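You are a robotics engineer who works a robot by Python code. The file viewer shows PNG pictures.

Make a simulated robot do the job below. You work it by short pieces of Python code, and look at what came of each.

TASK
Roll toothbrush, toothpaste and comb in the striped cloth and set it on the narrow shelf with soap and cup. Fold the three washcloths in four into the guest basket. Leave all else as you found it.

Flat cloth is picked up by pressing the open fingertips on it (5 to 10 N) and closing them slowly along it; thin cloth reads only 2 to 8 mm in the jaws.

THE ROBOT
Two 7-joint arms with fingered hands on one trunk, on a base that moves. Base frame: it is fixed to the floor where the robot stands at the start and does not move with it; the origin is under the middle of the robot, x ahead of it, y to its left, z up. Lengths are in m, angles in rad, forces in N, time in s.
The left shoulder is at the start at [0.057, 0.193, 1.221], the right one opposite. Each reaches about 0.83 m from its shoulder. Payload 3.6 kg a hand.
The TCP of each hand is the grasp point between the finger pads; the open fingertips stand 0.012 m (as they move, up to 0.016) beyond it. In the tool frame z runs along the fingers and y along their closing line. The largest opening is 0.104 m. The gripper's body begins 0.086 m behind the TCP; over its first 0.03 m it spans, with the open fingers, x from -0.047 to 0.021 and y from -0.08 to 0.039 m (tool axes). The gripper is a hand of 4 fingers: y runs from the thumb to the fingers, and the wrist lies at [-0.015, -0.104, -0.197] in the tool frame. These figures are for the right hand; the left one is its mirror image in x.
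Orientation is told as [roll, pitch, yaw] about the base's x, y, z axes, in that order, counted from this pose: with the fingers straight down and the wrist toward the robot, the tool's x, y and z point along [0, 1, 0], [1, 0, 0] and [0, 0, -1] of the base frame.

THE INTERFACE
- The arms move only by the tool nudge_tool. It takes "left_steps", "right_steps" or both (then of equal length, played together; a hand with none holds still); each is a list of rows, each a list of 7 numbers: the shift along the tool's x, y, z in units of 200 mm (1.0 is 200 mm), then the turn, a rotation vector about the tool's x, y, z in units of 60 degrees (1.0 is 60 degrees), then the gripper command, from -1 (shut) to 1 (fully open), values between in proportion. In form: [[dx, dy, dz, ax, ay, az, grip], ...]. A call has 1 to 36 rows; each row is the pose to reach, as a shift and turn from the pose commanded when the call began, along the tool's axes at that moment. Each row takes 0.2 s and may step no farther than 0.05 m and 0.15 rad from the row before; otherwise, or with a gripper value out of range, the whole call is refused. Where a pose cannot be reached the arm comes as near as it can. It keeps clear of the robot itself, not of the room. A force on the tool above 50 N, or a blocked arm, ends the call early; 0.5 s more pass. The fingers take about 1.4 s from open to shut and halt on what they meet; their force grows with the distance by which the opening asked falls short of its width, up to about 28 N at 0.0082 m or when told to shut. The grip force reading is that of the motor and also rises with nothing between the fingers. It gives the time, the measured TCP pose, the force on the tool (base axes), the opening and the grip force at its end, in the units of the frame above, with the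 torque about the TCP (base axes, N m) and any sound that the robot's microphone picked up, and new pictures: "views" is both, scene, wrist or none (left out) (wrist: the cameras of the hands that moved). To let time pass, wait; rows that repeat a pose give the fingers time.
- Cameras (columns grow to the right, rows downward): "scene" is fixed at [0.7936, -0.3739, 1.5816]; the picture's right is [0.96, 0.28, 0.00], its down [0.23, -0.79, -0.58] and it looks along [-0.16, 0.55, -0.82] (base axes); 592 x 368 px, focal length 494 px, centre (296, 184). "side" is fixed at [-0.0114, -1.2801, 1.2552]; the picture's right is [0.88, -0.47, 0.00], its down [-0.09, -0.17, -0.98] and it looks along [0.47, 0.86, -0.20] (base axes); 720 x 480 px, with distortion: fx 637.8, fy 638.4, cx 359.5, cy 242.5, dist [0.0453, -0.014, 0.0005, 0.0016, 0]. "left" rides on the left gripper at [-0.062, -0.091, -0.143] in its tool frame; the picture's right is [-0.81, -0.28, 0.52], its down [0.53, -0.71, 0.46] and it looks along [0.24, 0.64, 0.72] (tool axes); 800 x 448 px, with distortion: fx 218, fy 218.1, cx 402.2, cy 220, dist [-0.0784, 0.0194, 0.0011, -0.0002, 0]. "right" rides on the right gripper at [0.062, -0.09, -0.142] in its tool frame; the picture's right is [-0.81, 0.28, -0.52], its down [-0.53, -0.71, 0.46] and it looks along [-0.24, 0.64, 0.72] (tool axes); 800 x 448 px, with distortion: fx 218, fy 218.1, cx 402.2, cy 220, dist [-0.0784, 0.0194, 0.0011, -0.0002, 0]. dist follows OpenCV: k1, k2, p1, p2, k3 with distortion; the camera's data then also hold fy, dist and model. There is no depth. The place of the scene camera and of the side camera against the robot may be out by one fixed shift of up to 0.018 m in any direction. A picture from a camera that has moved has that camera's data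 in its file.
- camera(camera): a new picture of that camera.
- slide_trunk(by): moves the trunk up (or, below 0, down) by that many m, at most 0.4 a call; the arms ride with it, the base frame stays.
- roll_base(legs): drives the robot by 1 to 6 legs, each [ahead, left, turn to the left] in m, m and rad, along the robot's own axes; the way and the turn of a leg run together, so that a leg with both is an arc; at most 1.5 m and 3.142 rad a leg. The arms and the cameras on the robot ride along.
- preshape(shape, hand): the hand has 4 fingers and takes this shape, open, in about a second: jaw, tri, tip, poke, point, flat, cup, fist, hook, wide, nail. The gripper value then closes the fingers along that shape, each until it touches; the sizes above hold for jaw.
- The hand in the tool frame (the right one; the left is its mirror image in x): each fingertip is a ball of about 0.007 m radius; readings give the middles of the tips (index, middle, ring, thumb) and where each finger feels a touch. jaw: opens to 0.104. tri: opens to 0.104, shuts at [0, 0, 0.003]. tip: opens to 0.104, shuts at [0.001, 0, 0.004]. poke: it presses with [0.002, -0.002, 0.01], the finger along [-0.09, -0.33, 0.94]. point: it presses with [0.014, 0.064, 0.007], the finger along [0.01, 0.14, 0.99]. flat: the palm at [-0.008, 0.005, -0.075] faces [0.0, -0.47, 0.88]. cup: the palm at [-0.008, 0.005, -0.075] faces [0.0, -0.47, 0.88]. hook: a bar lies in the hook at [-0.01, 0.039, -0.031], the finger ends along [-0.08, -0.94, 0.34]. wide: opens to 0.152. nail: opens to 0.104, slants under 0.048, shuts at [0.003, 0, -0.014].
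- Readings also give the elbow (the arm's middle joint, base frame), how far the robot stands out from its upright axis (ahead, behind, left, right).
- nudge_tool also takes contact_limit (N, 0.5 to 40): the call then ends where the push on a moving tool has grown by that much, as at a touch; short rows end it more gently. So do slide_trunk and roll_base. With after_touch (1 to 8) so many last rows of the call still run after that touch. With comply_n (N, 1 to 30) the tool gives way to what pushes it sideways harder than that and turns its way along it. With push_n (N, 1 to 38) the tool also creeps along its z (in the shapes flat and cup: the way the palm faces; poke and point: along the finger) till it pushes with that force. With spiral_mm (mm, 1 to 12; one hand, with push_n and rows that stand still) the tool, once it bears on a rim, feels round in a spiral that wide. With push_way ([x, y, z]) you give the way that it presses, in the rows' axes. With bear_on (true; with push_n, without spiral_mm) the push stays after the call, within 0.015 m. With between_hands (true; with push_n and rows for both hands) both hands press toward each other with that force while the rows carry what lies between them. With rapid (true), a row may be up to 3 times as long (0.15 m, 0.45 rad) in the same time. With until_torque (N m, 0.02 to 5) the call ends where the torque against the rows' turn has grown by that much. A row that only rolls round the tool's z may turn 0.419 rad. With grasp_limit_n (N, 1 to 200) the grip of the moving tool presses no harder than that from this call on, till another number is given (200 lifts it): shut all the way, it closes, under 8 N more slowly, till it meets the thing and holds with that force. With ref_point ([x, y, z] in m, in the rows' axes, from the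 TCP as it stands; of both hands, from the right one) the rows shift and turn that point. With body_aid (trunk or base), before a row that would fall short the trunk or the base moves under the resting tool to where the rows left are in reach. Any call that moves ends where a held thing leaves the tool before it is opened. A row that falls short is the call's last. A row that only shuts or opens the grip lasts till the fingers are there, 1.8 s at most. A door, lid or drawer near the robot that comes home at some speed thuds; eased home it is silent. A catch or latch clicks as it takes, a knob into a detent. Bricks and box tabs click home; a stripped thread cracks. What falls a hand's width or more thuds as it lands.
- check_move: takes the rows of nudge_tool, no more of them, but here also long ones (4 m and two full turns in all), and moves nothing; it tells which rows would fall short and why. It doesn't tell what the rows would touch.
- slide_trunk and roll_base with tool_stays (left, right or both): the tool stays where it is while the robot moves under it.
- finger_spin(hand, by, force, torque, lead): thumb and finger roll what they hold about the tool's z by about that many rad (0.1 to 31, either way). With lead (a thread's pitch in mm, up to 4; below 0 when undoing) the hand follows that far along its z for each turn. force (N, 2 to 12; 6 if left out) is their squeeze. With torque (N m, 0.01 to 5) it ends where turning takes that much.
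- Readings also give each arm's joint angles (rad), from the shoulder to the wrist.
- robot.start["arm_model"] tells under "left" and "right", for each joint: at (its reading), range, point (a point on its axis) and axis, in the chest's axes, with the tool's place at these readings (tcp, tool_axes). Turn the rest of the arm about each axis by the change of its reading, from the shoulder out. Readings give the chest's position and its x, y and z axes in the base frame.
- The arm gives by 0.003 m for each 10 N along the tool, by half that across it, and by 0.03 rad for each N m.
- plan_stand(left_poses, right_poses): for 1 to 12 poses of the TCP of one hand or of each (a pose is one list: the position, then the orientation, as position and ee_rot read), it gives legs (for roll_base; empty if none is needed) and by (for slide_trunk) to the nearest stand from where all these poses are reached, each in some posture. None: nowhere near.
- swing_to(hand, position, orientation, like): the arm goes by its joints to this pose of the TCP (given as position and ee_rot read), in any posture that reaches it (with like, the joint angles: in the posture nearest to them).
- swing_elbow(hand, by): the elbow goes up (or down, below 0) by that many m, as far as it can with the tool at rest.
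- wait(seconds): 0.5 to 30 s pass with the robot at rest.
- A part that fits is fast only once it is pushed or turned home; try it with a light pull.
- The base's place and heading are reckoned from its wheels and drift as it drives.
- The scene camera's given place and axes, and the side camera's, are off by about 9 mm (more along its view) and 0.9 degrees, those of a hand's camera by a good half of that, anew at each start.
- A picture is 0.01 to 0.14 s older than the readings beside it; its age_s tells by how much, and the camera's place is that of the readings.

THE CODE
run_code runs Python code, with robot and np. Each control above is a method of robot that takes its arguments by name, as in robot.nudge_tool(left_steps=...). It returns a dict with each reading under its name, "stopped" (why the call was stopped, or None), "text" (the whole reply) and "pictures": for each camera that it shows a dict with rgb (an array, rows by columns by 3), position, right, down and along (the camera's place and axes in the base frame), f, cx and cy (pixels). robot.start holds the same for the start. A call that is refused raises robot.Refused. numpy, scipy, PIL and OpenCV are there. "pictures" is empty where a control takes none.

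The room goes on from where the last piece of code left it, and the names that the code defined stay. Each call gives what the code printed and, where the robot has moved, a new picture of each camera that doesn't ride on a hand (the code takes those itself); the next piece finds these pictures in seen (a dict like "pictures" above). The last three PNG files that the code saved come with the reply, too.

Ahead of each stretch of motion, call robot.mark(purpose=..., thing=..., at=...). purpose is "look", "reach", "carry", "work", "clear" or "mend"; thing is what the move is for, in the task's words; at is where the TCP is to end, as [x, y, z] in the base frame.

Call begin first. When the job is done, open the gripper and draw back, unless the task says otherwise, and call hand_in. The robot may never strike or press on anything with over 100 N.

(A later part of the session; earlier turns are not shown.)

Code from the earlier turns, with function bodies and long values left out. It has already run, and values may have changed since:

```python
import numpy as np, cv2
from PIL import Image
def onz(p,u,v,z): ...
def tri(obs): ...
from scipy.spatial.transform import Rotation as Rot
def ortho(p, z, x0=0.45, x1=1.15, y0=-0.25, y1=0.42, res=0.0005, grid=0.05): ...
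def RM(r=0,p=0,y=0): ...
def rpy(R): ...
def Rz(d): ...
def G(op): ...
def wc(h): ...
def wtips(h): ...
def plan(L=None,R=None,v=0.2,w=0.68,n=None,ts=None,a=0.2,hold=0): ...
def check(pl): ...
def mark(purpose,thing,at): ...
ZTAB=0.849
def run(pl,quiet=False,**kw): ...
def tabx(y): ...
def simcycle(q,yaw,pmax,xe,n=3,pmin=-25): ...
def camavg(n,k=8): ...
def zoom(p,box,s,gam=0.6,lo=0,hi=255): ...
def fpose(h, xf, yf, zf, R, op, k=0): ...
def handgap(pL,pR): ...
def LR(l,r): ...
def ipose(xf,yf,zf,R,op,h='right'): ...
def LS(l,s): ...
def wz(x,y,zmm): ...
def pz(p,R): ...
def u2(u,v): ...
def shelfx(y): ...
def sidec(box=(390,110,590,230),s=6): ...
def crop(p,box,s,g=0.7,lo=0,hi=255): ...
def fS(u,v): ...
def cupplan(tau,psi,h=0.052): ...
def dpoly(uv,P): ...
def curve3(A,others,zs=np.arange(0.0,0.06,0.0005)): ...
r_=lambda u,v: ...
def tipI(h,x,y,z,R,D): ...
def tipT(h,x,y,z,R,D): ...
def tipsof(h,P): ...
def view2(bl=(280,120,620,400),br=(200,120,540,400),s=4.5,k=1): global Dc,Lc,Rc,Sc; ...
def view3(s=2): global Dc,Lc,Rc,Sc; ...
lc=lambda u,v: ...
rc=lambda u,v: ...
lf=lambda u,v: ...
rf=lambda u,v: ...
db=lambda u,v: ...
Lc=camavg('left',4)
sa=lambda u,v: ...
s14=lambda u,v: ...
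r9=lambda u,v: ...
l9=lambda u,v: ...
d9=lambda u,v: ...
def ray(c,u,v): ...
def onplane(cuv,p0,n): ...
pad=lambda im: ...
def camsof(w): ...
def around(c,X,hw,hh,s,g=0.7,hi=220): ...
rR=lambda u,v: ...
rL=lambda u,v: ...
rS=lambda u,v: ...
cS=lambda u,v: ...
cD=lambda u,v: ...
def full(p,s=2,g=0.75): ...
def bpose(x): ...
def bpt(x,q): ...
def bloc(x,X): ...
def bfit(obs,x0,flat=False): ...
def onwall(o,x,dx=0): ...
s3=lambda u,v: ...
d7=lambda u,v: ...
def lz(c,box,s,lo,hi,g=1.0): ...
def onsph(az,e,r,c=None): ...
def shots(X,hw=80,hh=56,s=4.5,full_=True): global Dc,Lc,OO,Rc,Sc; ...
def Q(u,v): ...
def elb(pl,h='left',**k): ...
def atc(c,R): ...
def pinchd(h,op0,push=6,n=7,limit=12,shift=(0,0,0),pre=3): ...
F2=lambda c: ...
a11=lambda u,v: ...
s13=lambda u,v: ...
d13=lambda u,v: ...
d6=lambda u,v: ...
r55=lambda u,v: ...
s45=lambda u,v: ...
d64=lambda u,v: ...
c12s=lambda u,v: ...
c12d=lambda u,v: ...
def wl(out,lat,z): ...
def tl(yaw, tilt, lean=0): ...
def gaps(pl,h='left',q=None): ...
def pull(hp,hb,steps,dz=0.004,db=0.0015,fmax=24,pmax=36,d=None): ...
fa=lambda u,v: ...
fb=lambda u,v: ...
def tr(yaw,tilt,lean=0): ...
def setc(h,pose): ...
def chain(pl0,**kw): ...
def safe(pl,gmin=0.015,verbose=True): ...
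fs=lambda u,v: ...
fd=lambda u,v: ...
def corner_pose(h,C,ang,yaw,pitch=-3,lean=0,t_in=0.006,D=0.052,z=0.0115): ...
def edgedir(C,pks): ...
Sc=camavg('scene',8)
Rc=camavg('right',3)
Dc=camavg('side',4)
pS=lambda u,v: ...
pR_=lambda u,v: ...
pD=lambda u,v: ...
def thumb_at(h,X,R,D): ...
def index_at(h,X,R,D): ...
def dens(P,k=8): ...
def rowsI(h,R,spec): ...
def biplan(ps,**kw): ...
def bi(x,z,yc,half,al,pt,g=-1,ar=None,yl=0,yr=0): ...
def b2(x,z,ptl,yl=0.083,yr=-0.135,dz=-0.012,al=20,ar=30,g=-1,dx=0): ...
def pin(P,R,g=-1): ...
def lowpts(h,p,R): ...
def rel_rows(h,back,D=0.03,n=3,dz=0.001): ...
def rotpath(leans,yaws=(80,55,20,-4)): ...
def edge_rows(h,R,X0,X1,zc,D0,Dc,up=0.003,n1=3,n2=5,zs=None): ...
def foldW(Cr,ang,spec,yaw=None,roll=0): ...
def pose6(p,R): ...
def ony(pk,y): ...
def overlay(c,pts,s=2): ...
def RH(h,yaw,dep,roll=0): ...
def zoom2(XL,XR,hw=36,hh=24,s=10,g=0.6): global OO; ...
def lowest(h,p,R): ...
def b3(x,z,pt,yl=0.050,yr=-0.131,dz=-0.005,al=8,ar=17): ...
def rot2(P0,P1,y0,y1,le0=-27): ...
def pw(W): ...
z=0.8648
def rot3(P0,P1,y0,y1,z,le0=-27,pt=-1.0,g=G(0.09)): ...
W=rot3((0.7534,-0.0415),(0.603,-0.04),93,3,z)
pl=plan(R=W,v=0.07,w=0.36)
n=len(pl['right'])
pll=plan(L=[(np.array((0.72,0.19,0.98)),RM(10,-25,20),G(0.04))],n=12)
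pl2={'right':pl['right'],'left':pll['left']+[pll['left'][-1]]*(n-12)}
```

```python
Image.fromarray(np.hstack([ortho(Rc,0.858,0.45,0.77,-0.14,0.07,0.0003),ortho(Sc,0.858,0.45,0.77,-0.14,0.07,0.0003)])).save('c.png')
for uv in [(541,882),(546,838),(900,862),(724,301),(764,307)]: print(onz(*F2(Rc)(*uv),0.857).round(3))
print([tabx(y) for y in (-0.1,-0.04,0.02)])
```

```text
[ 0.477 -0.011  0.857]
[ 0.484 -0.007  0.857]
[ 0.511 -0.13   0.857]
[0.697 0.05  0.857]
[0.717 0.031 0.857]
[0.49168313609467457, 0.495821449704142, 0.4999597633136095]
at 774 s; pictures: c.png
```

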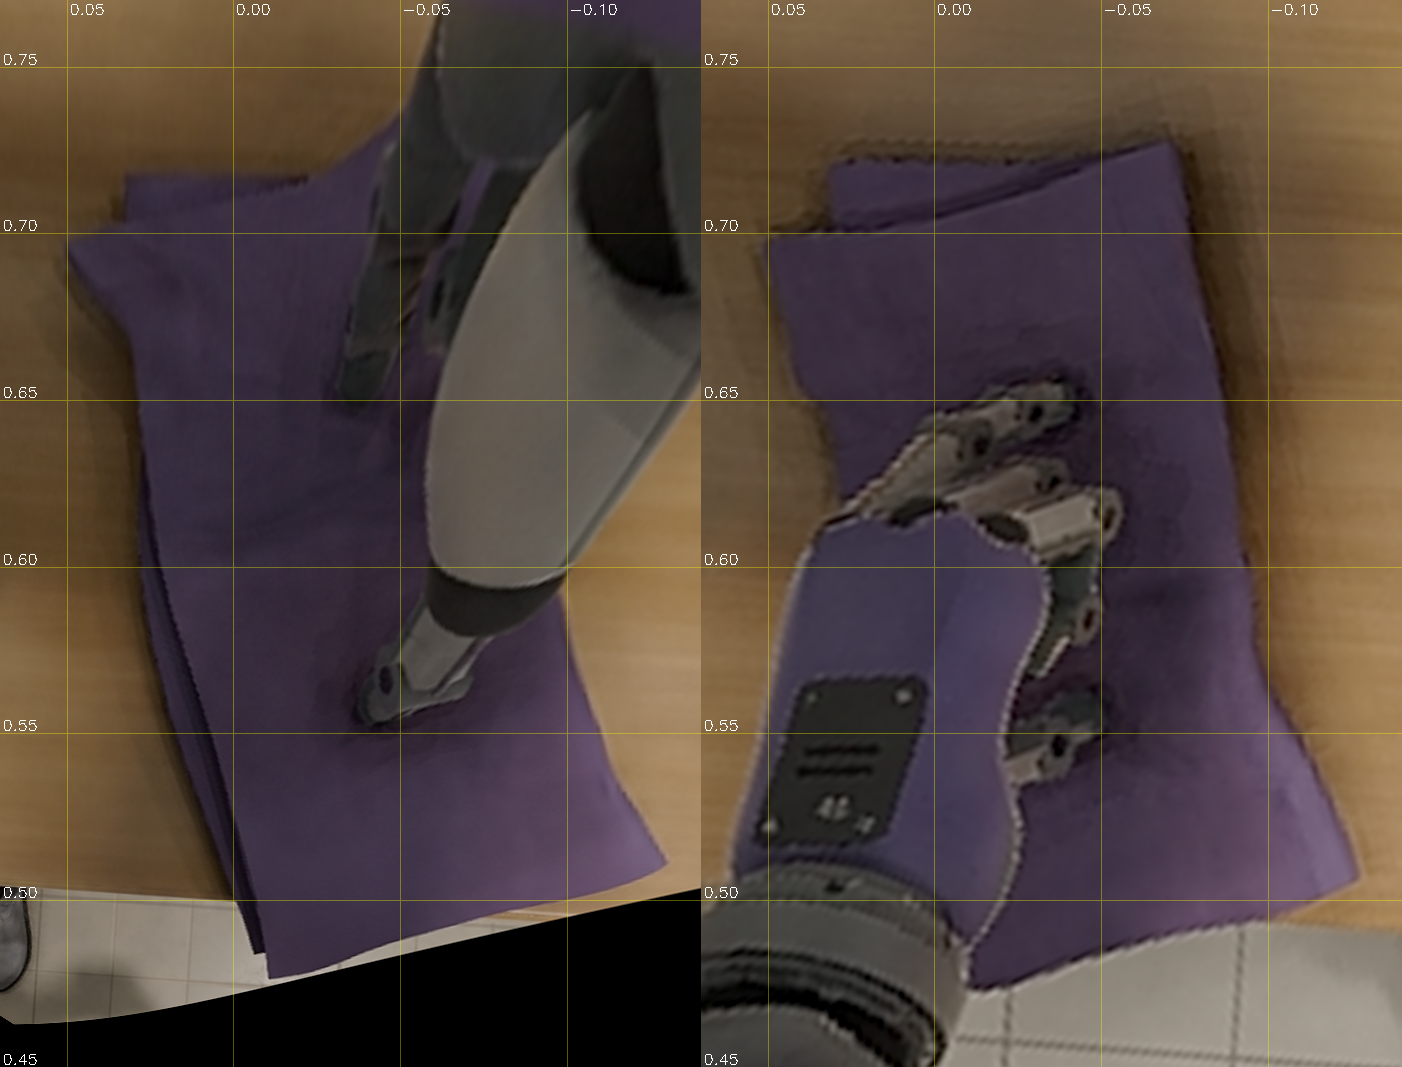

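```python
import linecache,re
ks=sorted([k for k in linecache.cache if re.match(r'code\d+',k)],key=lambda k:int(k[4:]))
print(len(ks),ks[:3],ks[-3:])
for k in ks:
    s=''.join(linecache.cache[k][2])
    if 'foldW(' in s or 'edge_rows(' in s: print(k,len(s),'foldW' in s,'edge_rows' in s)
```

```text
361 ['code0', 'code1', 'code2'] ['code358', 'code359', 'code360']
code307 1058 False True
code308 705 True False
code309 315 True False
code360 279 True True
at 774 s; pictures: none, as the robot has not moved
```

```python
RE=RM(0,-36,13)
p,R=wc('right')
X0=np.array([0.520,-0.061]); X1=np.array([0.495,-0.067])
W=[(p+[0,0,0.018],RM(-3,-3,4),G(0.094)),index_at('right',np.array([0.560,-0.050,0.903]),RM(0,-19,8),0.078),index_at('right',np.array([0.523,-0.060,0.890]),RM(0,-32,12),0.062),index_at('right',np.r_[X0,0.874],RE,0.057)]
pl=plan(R=W,v=0.12,a=0.15)
rows=edge_rows('right',RE,X0,X1,0.8635,0.056,0.020)
pl={'right':pl['right']+rows}
th=np.array([x[0]+x[1]@[0,-((x[2]+1)*0.052+0.0145)/2,0.003] for x in pl['right']]); print(th.round(3).tolist())
if safe(pl) and check(pl):
    mark('reach','purple washcloth, near end of the strip',rows[-1][0])
    r=run(pl,grasp_limit_n=15); print(wtips('right').round(4))
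    shots(np.array([0.50,-0.07,0.86]),72,48,5,full_=False)
    Image.fromarray(np.hstack([ortho(c,ZTAB+0.008,0.44,0.80,-0.17,0.12,0.0005) for c in (Sc,Rc)])).save('a.png')
```

```text
[[0.55, -0.043, 0.865], [0.549, -0.044, 0.874], [0.547, -0.045, 0.878], [0.535, -0.048, 0.88], [0.517, -0.053, 0.88], [0.499, -0.057, 0.879], [0.487, -0.061, 0.879], [0.48, -0.065, 0.875], [0.474, -0.069, 0.87], [0.471, -0.071, 0.862], [0.472, -0.072, 0.854], [0.474, -0.073, 0.845], [0.475, -0.073, 0.841], [0.476, -0.072, 0.837], [0.476, -0.072, 0.832], [0.476, -0.072, 0.83], [0.472, -0.073, 0.83], [0.466, -0.075, 0.83], [0.465, -0.075, 0.833], [0.464, -0.075, 0.837], [0.465, -0.075, 0.84], [0.469, -0.074, 0.845], [0.474, -0.073, 0.85], [0.479, -0.072, 0.856], [0.481, -0.071, 0.857], [0.481, -0.071, 0.857]]
rows 26 handgap mm [ 60  55  59  75  96 115 130 137 147 156 163 170 172 175 178 180 182 186
 187 188 188 184 180 177 177 177]
  right err 0.0001 q4 1.83..2.33 q6 -1.87..-1.23 elbow end [ 0.446 -0.319  1.12 ] zmin 1.110 
  safe: True
check 26 rows: every row is in reach
t 780.2 stopped: None
  r [ 0.4846 -0.0697  0.8627] rpy [  0.3 -35.8  12.8] F [0.2, 0.1, 0.4] op 0.0054 gf 14.7 elb [ 0.376 -0.391  1.053] q [ 1.35  0.61 -2.1   2.26 -0.66 -1.62  1.85]
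  | left_mean force: [-0.06, -0.1, -0.07]
  | right_mean force: [0.1, -0.32, 0.81]
  | right joints allow a turn about the tool's z of: [1.92, -1.92]
[[ 0.4912 -0.0675  0.864 ]
 [ 0.452  -0.0864  0.9049]
 [ 0.45   -0.1032  0.911 ]
 [ 0.4824 -0.0781  0.8599]]
at 780 s; pictures: scene, side, c.png, a.png
```

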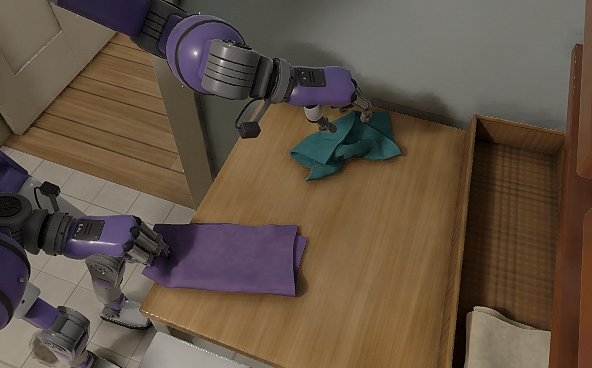

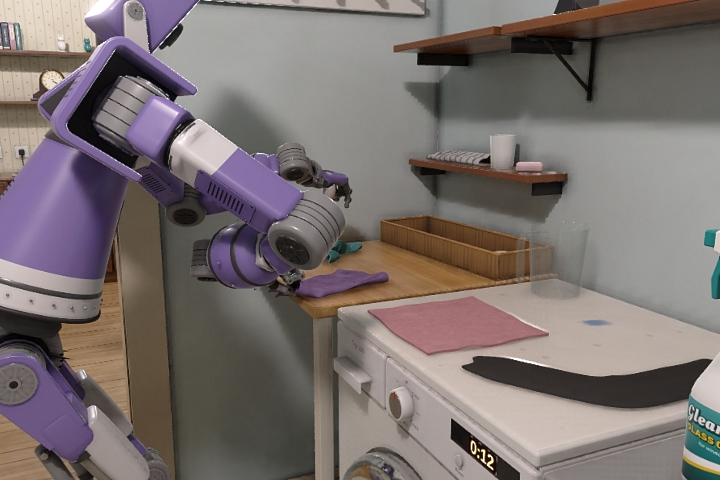

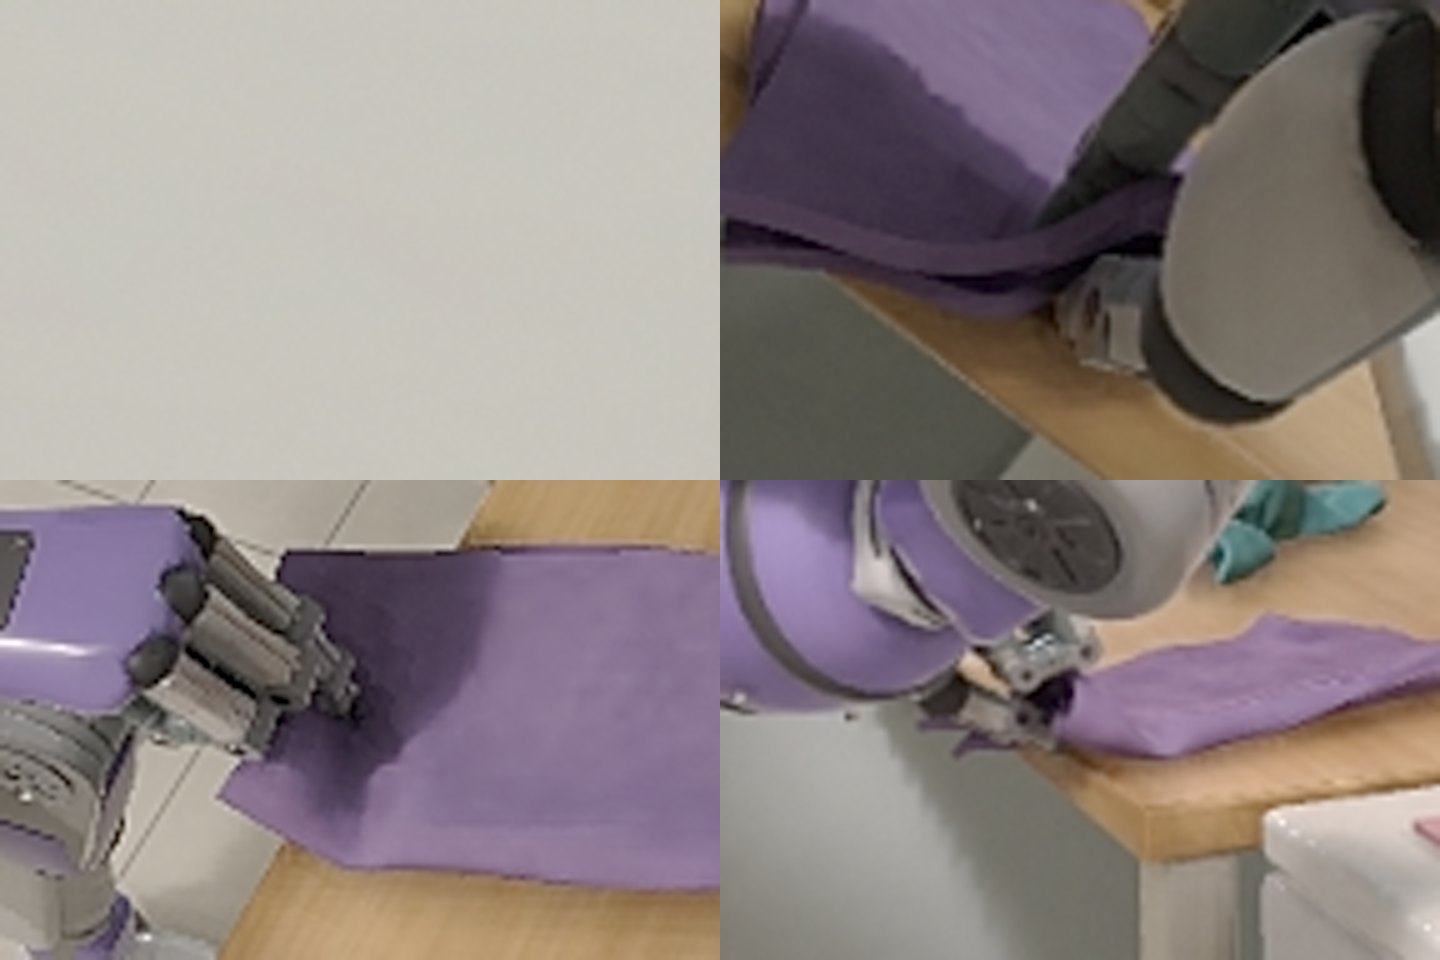

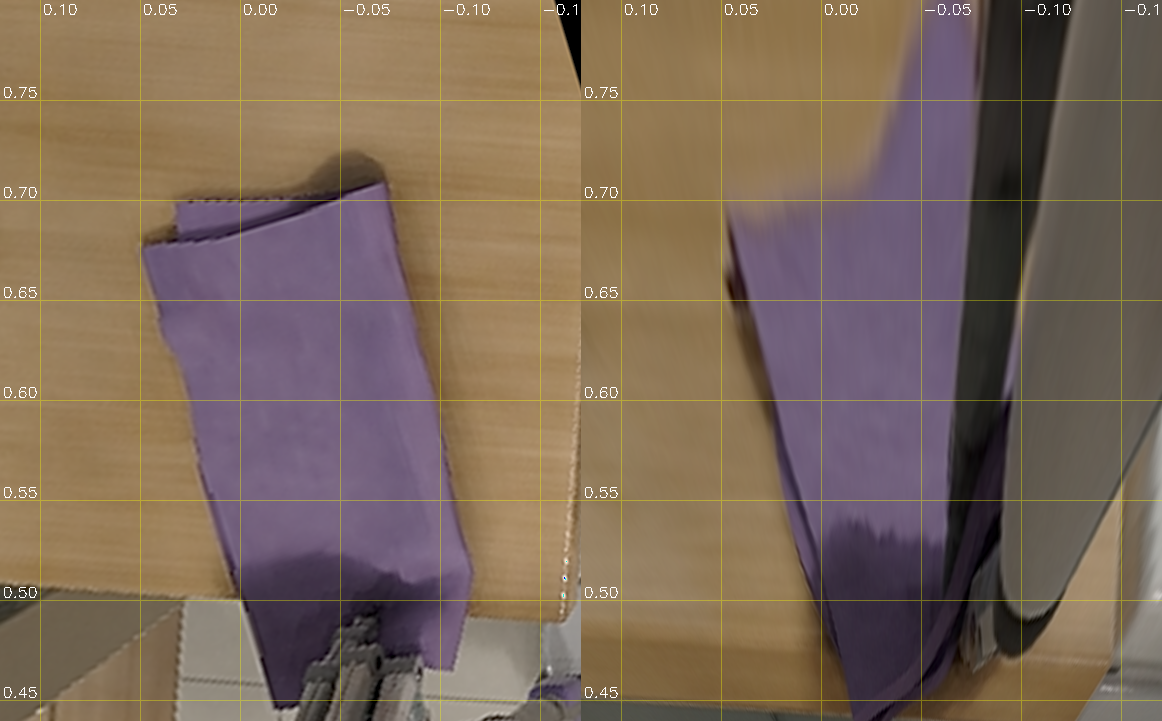

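```python
Cr=np.array([0.580,-0.052]); ang=13
W=foldW(Cr,ang,[(-0.084,0.040,-33),(-0.046,0.078,-22),(0.005,0.092,-8),(0.050,0.076,6),(0.078,0.052,15)])
pl=plan(R=W,v=0.1)
pl2=chain(pl,R=foldW(Cr,ang,[(0.094,0.027,25)]))
if safe(pl2) and check(pl2):
    mark('work','purple washcloth: second fold',pl2['right'][-1][0])
    r=run(pl); print(wtips('right').round(4))
    shots(np.array([0.64,-0.03,0.88]),90,60,4,full_=False)
    Image.fromarray(np.hstack([ortho(c,ZTAB+0.008,0.50,0.80,-0.17,0.12,0.0005) for c in (Sc,Rc)])).save('a.png')
```

```text
rows 20 handgap mm [175 171 163 151 137 120 105  94  85  74  63  47  33  23  18   8   0  -2
 -16 -18]
  right err 0.0002 q4 1.05..2.41 q6 -1.63..-1.21 elbow end [ 0.469 -0.253  1.161] zmin 1.056 
  safe: False
at 780 s; pictures: none, as the robot has not moved
```

```python
n=len(pl2['right'])
for park,Rp in [((0.74,0.235,0.97),RM(0,-28,20)),((0.70,0.22,0.96),RM(-5,-35,25)),((0.76,0.22,0.96),RM(0,-40,15)),((0.70,0.20,0.94),RM(-10,-35,20)),((0.66,0.20,0.94),RM(-10,-35,30)),((0.72,0.17,0.95),RM(-15,-35,5))]:
    pll=plan(L=[(np.array(park),Rp,G(0.04))],n=10)
    pl3={'right':pl2['right'],'left':pll['left']+[pll['left'][-1]]*(n-10)}
    print(park); safe(pl3)
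```

```text
(0.74, 0.235, 0.97)
rows 20 handgap mm [176 175 172 166 159 150 143 141 138 133 124 113 102  89  74  64  59  57
  47  42]
  right err 0.0002 q4 1.05..2.41 q6 -1.63..-1.21 elbow end [ 0.469 -0.253  1.161] zmin 1.056 
  left err 0.0002 q4 1.79..1.82 q6 -1.52..-1.21 elbow end [0.319 0.323 1.015] zmin 1.013 wall gap elbow 0.007 wrist 0.133
  safe: False
(0.7, 0.22, 0.96)
rows 20 handgap mm [174 169 160 149 137 125 117 114 113 103  93  86  76  64  54  48  46  45
  43  47]
  right err 0.0002 q4 1.05..2.41 q6 -1.63..-1.21 elbow end [ 0.469 -0.253  1.161] zmin 1.056 
  left err 0.0000 q4 1.82..1.96 q6 -1.52..-1.21 elbow end [0.278 0.33  0.994] zmin 0.994 wall gap elbow 0.003 wrist 0.156
  safe: False
(0.76, 0.22, 0.96)
rows 20 handgap mm [175 171 164 156 146 136 128 124 121 117 114 109 101  93  82  72  66  64
  53  45]
  right err 0.0002 q4 1.05..2.41 q6 -1.63..-1.21 elbow end [ 0.469 -0.253  1.161] zmin 1.056 
  left err 0.0001 q4 1.72..1.82 q6 -1.51..-0.94 elbow end [0.306 0.321 1.004] zmin 1.004 wall gap elbow 0.010 wrist 0.138
  safe: False
(0.7, 0.2, 0.94)
rows 20 handgap mm [174 167 156 144 132 120 114 114 114 110 107  94  82  72  65  61  60  59
  59  64]
  right err 0.0002 q4 1.05..2.41 q6 -1.63..-1.21 elbow end [ 0.469 -0.253  1.161] zmin 1.056 
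  left err 0.0001 q4 1.83..1.94 q6 -1.51..-1.00 elbow end [0.261 0.336 0.991] zmin 0.991 wall gap elbow -0.002 wrist 0.143
  safe: False
(0.66, 0.2, 0.94)
rows 20 handgap mm [173 163 150 134 119 105  97  95  85  79  75  68  59  54  51  50  51  51
  56  66]
  right err 0.0002 q4 1.05..2.41 q6 -1.63..-1.21 elbow end [ 0.469 -0.253  1.161] zmin 1.056 
  left err 0.0001 q4 1.83..2.07 q6 -1.52..-1.27 elbow end [0.248 0.326 0.979] zmin 0.979 wall gap elbow 0.008 wrist 0.180
  safe: False
(0.72, 0.17, 0.95)
rows 20 handgap mm [174 168 160 150 141 133 131 135 134 131 119 106  94  85  78  75  73  73
  73  77]
  right err 0.0002 q4 1.05..2.41 q6 -1.63..-1.21 elbow end [ 0.469 -0.253  1.161] zmin 1.056 
  left err 0.0001 q4 1.83..1.90 q6 -1.51..-0.64 elbow end [0.269 0.354 1.011] zmin 1.006 wall gap elbow -0.021 wrist 0.103
  safe: False
at 780 s; pictures: none, as the robot has not moved
```

```python
for park,Rp in [((0.74,0.18,0.95),RM(0,-40,18)),((0.72,0.18,0.95),RM(0,-42,22)),((0.76,0.19,0.955),RM(2,-42,16))]:
    pll=plan(L=[(np.array(park),Rp,G(0.03))],n=10)
    pl3={'right':pl2['right'],'left':pll['left']+[pll['left'][-1]]*(n-10)}
    print(park); safe(pl3); print(lowpts('left',*pll['left'][-1][:2]))
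```

```text
(0.74, 0.18, 0.95)
rows 20 handgap mm [173 165 153 138 123 105  90  80  74  70  70  63  54  48  45  41  35  33
  23  19]
  right err 0.0002 q4 1.05..2.41 q6 -1.63..-1.21 elbow end [ 0.469 -0.253  1.161] zmin 1.056 
  left err 0.0001 q4 1.78..1.83 q6 -1.51..-1.10 elbow end [0.308 0.299 0.99 ] zmin 0.990 wall gap elbow 0.032 wrist 0.190
  safe: True
(array([0.962, 0.966, 0.91 , 0.994, 0.938, 0.975, 0.966, 0.971, 0.974]), array([0.77, 0.76, 0.71, 0.76, 0.67, 0.68, 0.61, 0.61, 0.54]))
(0.72, 0.18, 0.95)
rows 20 handgap mm [173 163 149 132 114  95  80  70  64  63  58  49  43  40  40  38  33  32
  25  24]
  right err 0.0002 q4 1.05..2.41 q6 -1.63..-1.21 elbow end [ 0.469 -0.253  1.161] zmin 1.056 
  left err 0.0001 q4 1.82..1.85 q6 -1.52..-1.20 elbow end [0.299 0.297 0.983] zmin 0.983 wall gap elbow 0.035 wrist 0.206
  safe: True
(array([0.963, 0.967, 0.91 , 0.994, 0.935, 0.973, 0.961, 0.965, 0.967]), array([0.75, 0.74, 0.7 , 0.73, 0.65, 0.66, 0.59, 0.59, 0.52]))
(0.76, 0.19, 0.955)
rows 20 handgap mm [174 167 156 144 130 115 101  92  85  79  76  75  67  58  52  49  47  45
  31  21]
  right err 0.0002 q4 1.05..2.41 q6 -1.63..-1.21 elbow end [ 0.469 -0.253  1.161] zmin 1.056 
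  left err 0.0001 q4 1.71..1.82 q6 -1.51..-1.03 elbow end [0.317 0.298 0.995] zmin 0.995 wall gap elbow 0.032 wrist 0.179
  safe: True
(array([0.968, 0.972, 0.915, 0.999, 0.94 , 0.978, 0.967, 0.969, 0.972]), array([0.79, 0.78, 0.73, 0.77, 0.69, 0.7 , 0.63, 0.62, 0.56]))
at 780 s; pictures: none, as the robot has not moved
```

```python
W=foldW(Cr,ang,[(-0.084,0.040,-33),(-0.046,0.078,-22)])+foldW(Cr,ang,[(0.005,0.092,-8),(0.050,0.076,6),(0.078,0.052,15)],roll=3)
pl=plan(R=W,v=0.1); n=len(pl['right'])
pll=plan(L=[(np.array((0.73,0.185,0.955)),RM(-3,-40,21),G(0.03))],n=10)
pl['left']=pll['left']+[pll['left'][-1]]*(n-10)
pl2=chain(pl,R=foldW(Cr,ang,[(0.094,0.027,25)],roll=3))
if safe(pl2) and check(pl2):
    mark('work','purple washcloth: second fold',pl2['right'][-1][0])
    r=run(pl); print(wtips('right').round(4))
    shots(np.array([0.64,-0.03,0.88]),90,60,4,full_=False)
    Image.fromarray(np.hstack([ortho(c,ZTAB+0.008,0.50,0.80,-0.17,0.12,0.0005) for c in (Sc,Rc)])).save('a.png')
```

```text
rows 20 handgap mm [173 166 154 139 124 106  93  84  80  78  77  71  64  60  52  43  39  37
  30  28]
  left err 0.0001 q4 1.82..1.85 q6 -1.52..-1.12 elbow end [0.299 0.304 0.988] zmin 0.988 wall gap elbow 0.027 wrist 0.186
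  right err 0.0002 q4 1.06..2.41 q6 -1.63..-1.16 elbow end [ 0.468 -0.261  1.162] zmin 1.056 
  safe: True
check 20 rows: every row is in reach
t 784.5 stopped: None
  r [ 0.6564 -0.0336  0.912 ] rpy [ 3.  14.8 13.1] F [1.0, 0.0, 0.2] op 0.0052 gf 14.8 elb [ 0.46  -0.314  1.17 ] q [ 1.81  0.35 -1.63  1.44  1.14 -1.17  0.99]
  l [0.7291 0.1849 0.9561] rpy [ -2.9 -40.   20.8] F [0.7, 0.4, 0.2] op 0.03 gf 0.0 elb [0.299 0.305 0.983] q [ 0.85  0.56 -0.64  1.84 -0.44 -1.12  1.2 ]
  | left joints allow a turn about the tool's z of: [4.712, -1.047]
  | right joints allow a turn about the tool's z of: [1.396, -1.396]
[[ 0.6604 -0.0303  0.9073]
 [ 0.6711 -0.0408  0.9691]
 [ 0.6749 -0.0576  0.9741]
 [ 0.6534 -0.0422  0.913 ]]
at 785 s; pictures: scene, side, c.png, a.png
```

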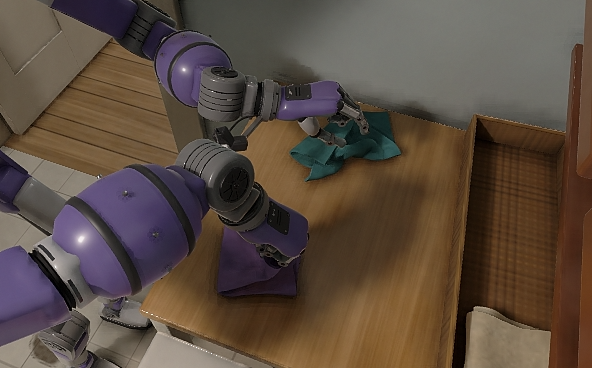

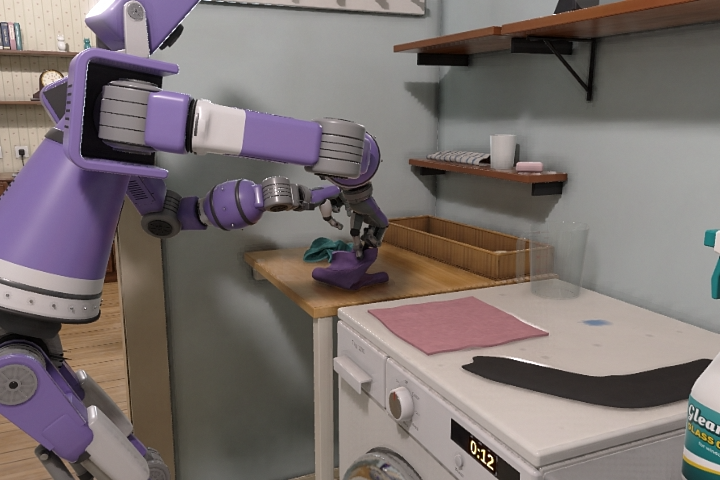

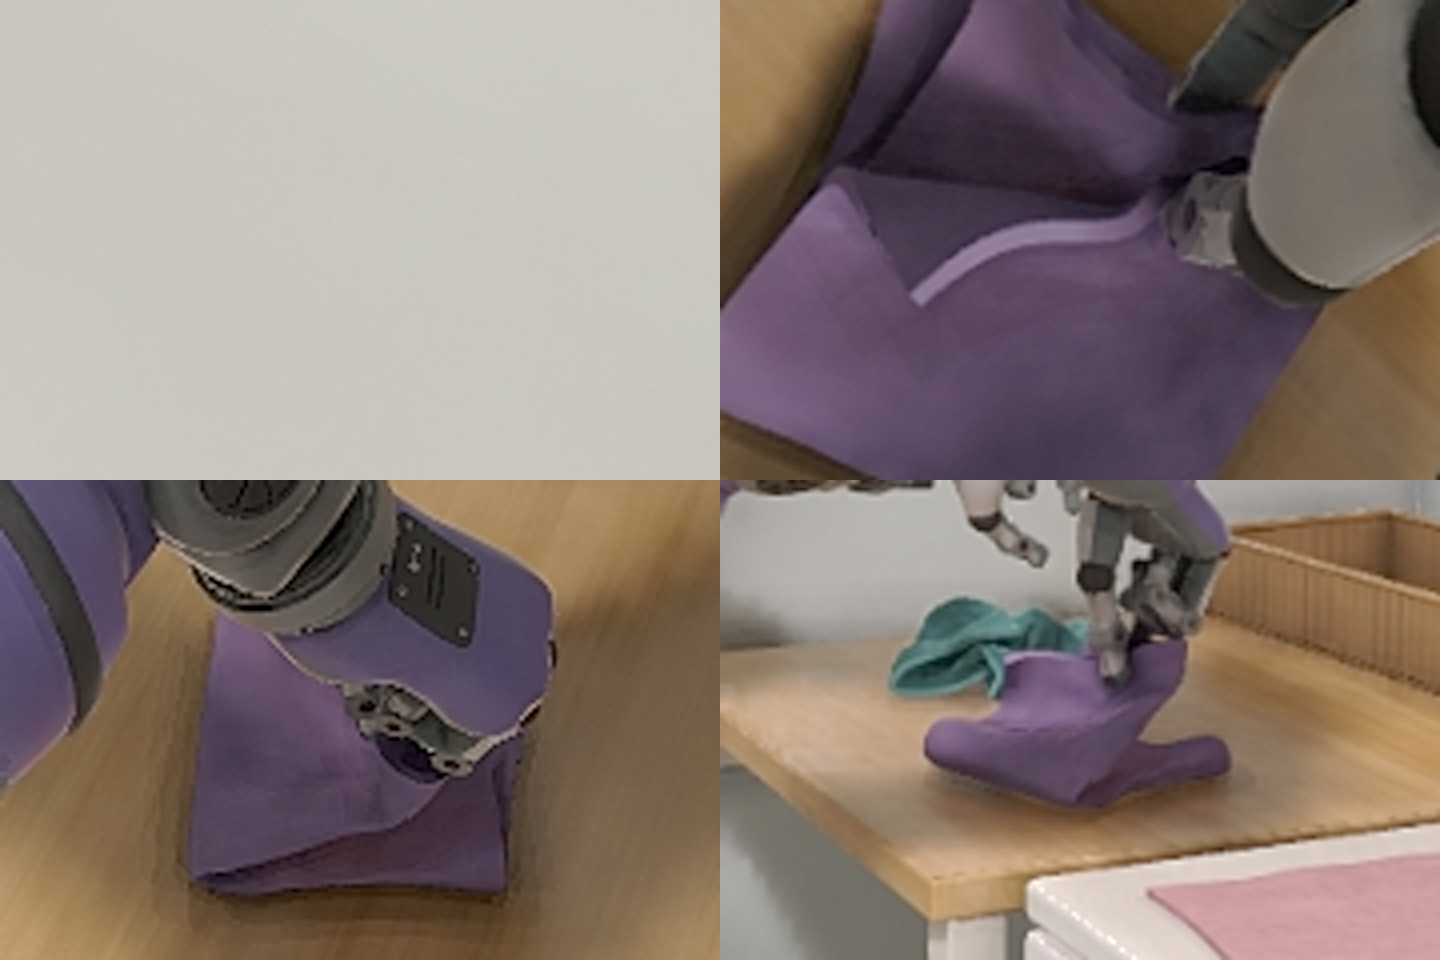

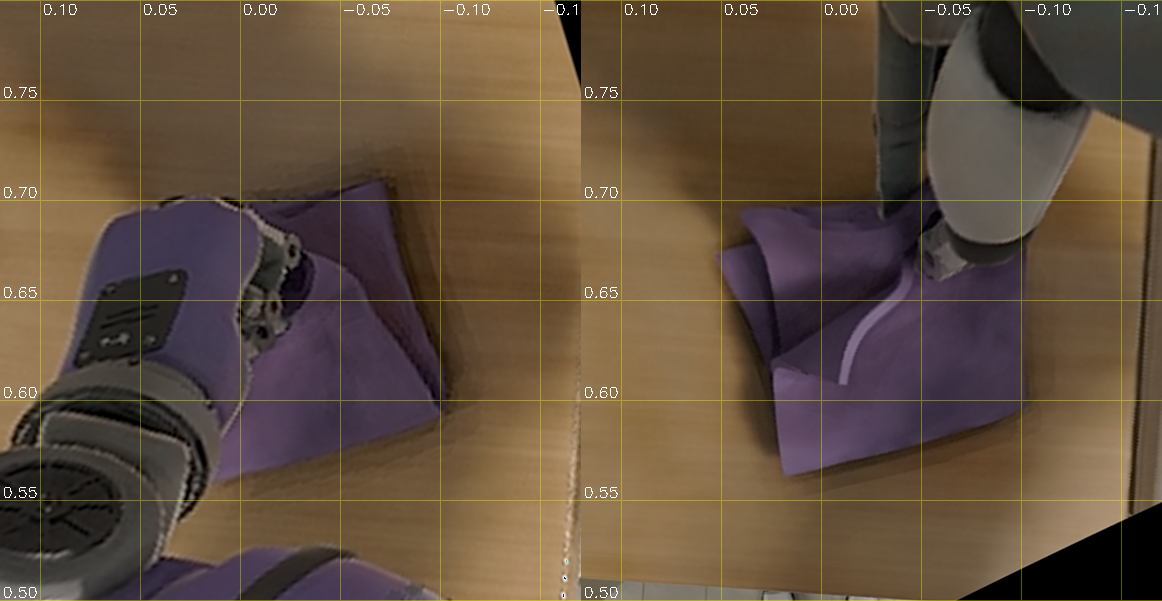

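```python
Image.fromarray(lz(Rc,(300,140,520,340),5,10,150,0.8)).save('a.png')
Image.fromarray(np.vstack([lz(Dc,(300,235,400,300),10,20,200,0.8)])).save('b.png')
Image.fromarray(full(Lc,2,0.8)).save('c.png')
print(tri([Q(918,303),Q(1006,659)]), tri([Q(1000,238),Q(1035,655)]))
```

```text
(array([ 0.6034294 , -0.00563186,  0.91730247]), [0.4, 0.4]) (array([ 0.62053146, -0.00915879,  0.91866914]), [1.0, 1.0])
at 785 s; pictures: a.png, b.png, c.png
```

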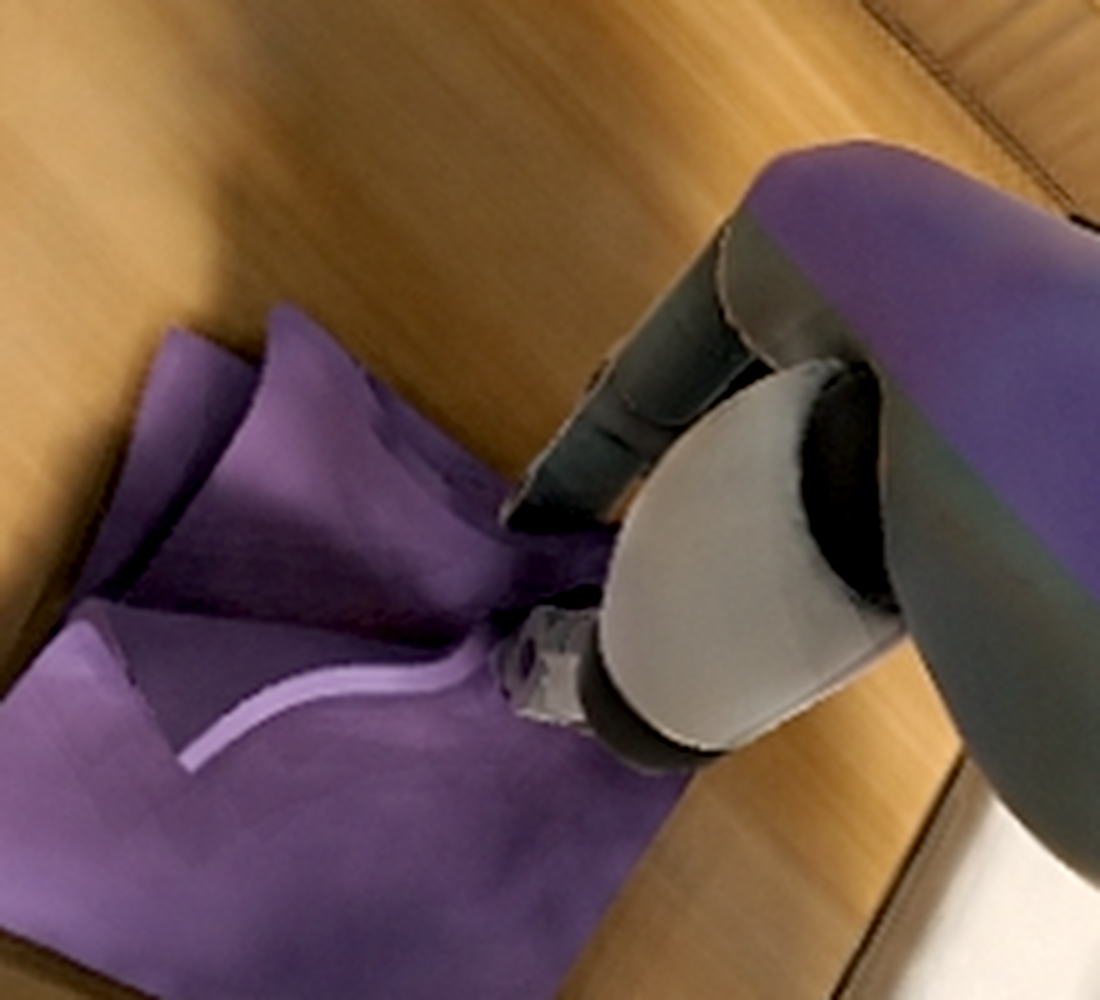

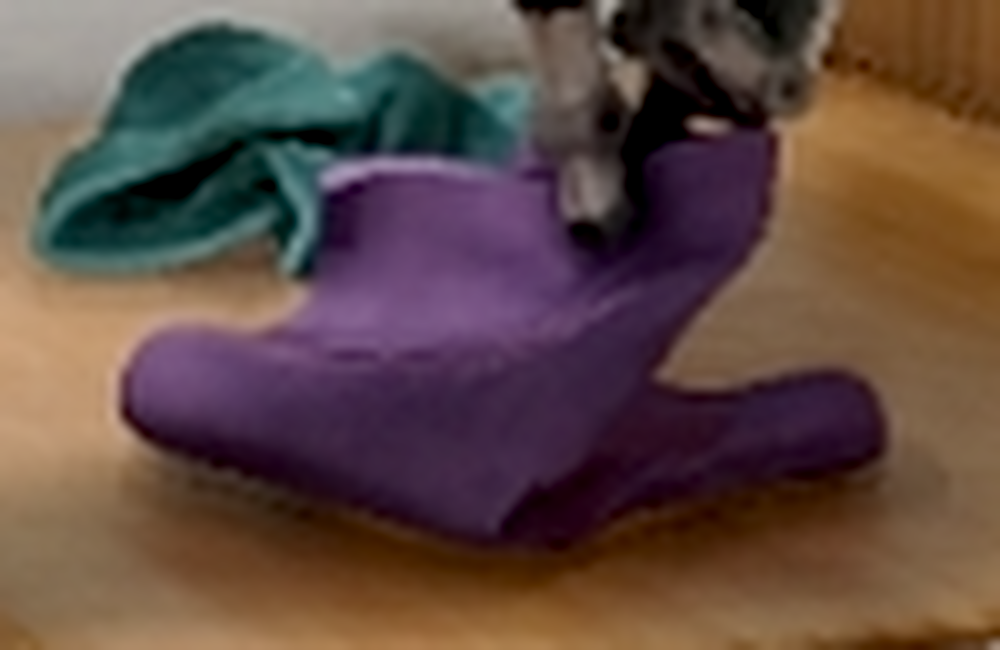

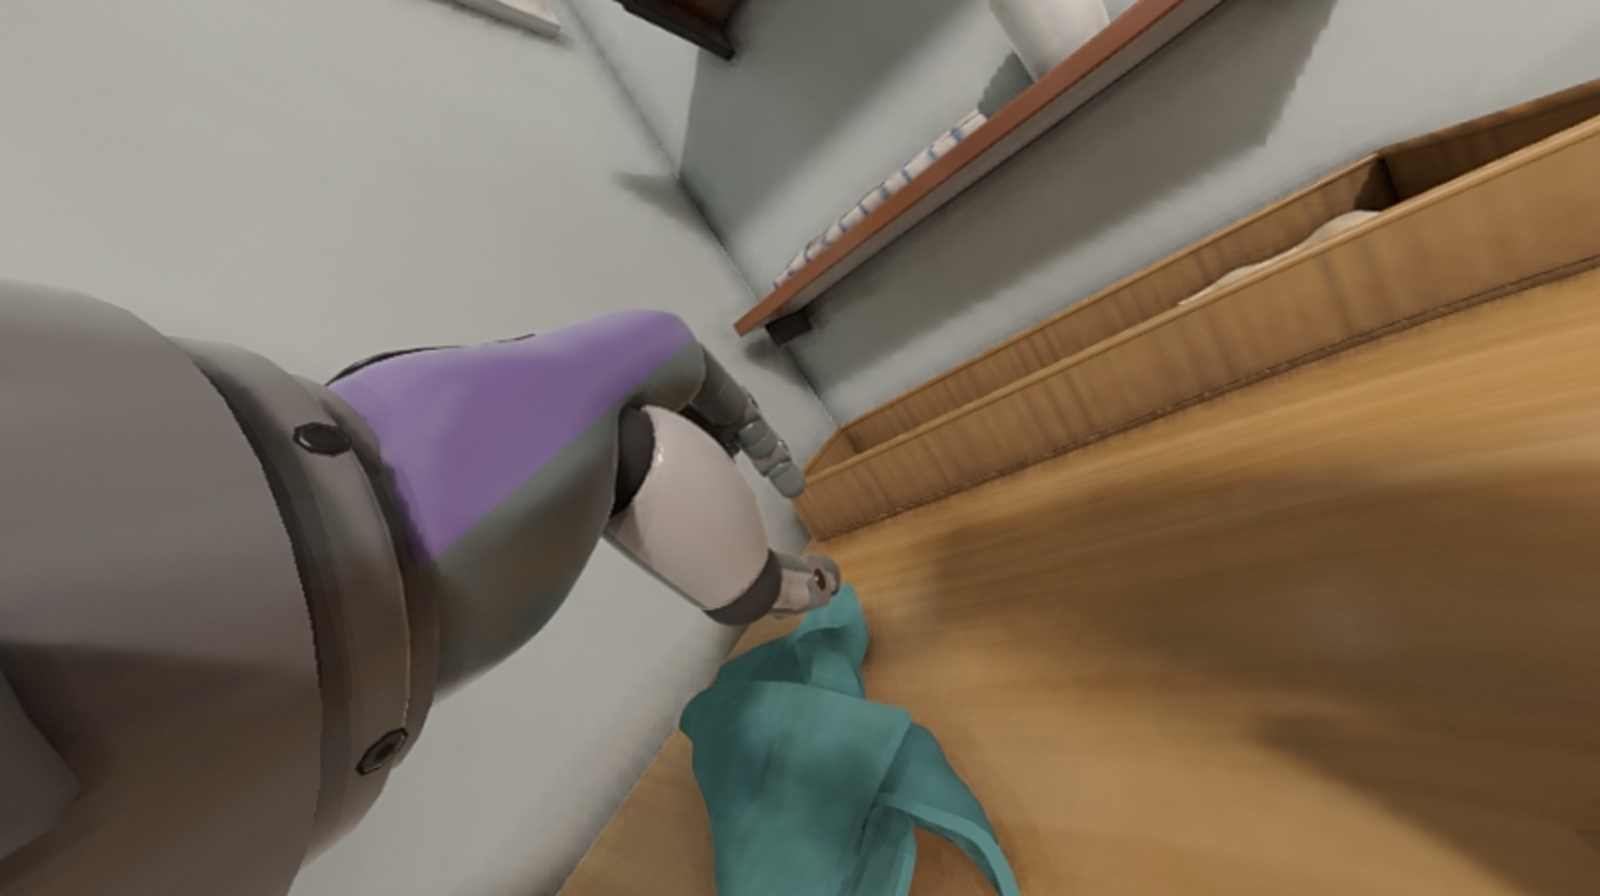

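```python
for yw,ro in [(-20,3),(-20,10),(-25,12),(-15,8)]:
    Rr=Rz(13)@Rot.from_euler('y',24,degrees=True).as_matrix()@Rz(yw-13)@RM(ro,0,0)
    d=np.array([np.cos(np.radians(13)),np.sin(np.radians(13)),0])
    W=[pin(np.r_[Cr,0.856]+d*0.092+[0,0.004,0.034],Rr)]
    pl=plan(R=W,v=0.07,w=0.5); print(yw,ro,np.degrees(rpy(Rr)).round()); safe(pl); check(pl)
```

```text
-20 3 [-11.  20. -22.]
rows 8 handgap mm [32 23 16 11 10 13 18 20]
  right err 0.0001 q4 1.00..1.43 q6 -1.49..-1.19 elbow end [ 0.471 -0.215  1.169] zmin 1.169 
  safe: False
check 8 rows: every row is in reach
-20 10 [ -4.  20. -22.]
rows 8 handgap mm [33 26 21 18 17 19 23 25]
  right err 0.0001 q4 1.14..1.43 q6 -1.43..-1.18 elbow end [ 0.47  -0.246  1.165] zmin 1.165 
  safe: True
check 8 rows: every row is in reach
-25 12 [ -3.  19. -28.]
rows 9 handgap mm [33 27 22 18 17 18 21 26 28]
  right err 0.0001 q4 1.15..1.44 q6 -1.45..-1.18 elbow end [ 0.47  -0.245  1.164] zmin 1.164 
  safe: True
check 9 rows: every row is in reach
-15 8 [ -4.  21. -17.]
rows 7 handgap mm [32 25 20 17 18 21 23]
  right err 0.0001 q4 1.13..1.43 q6 -1.40..-1.19 elbow end [ 0.471 -0.247  1.166] zmin 1.166 
  safe: True
check 7 rows: every row is in reach
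at 785 s; pictures: scene, side
```

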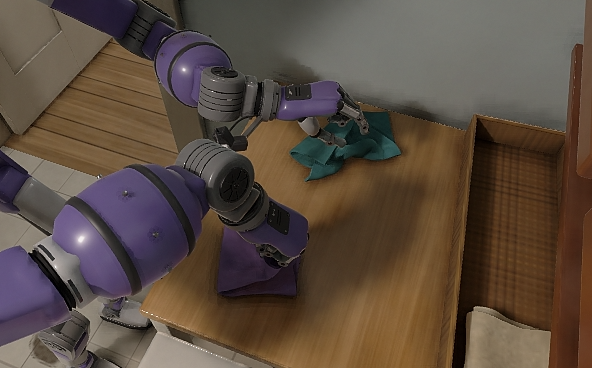

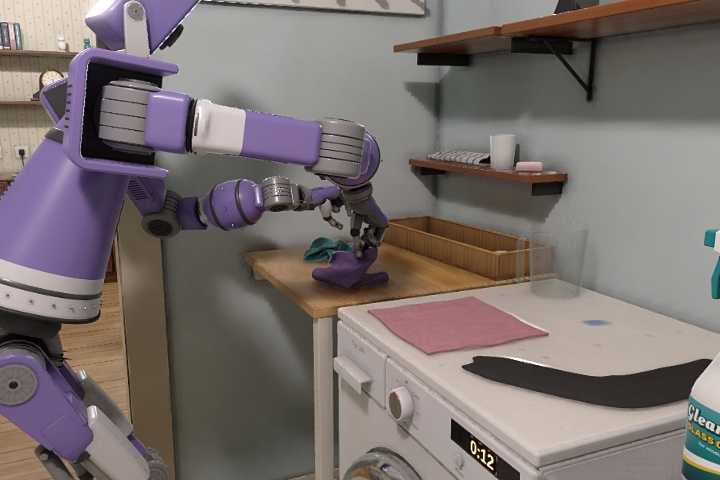

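```python
Rr=Rz(13)@Rot.from_euler('y',24,degrees=True).as_matrix()@Rz(-25-13)@RM(12,0,0)
W=[pin(np.r_[Cr,0.856]+d*0.093+[0,0.003,0.036],Rr)]
pl=plan(R=W,v=0.07,w=0.55)
if safe(pl):
    r=run(pl); print(wtips('right').round(4))
    shots(np.array([0.645,-0.03,0.88]),90,60,4,full_=False)
    Image.fromarray(lz(Rc,(300,140,520,340),5,10,150,0.8)).save('a.png')
```

```text
rows 8 handgap mm [33 26 21 18 19 22 27 30]
  right err 0.0001 q4 1.15..1.44 q6 -1.46..-1.19 elbow end [ 0.47  -0.246  1.165] zmin 1.165 
  safe: True
t 786.6 stopped: None
  r [ 0.6733 -0.0289  0.8971] rpy [ -3.3  18.6 -27.4] F [0.1, -0.9, -0.5] op 0.0052 gf 15.0 elb [ 0.467 -0.244  1.163] q [ 1.79  0.13 -1.63  1.15  1.11 -1.46  1.53]
  | right joints allow a turn about the tool's z of: [0.698, -1.92]
[[ 0.678  -0.0292  0.8919]
 [ 0.6864 -0.04    0.9539]
 [ 0.6795 -0.0552  0.9607]
 [ 0.6658 -0.0337  0.8992]]
at 787 s; pictures: scene, side, c.png, a.png
```

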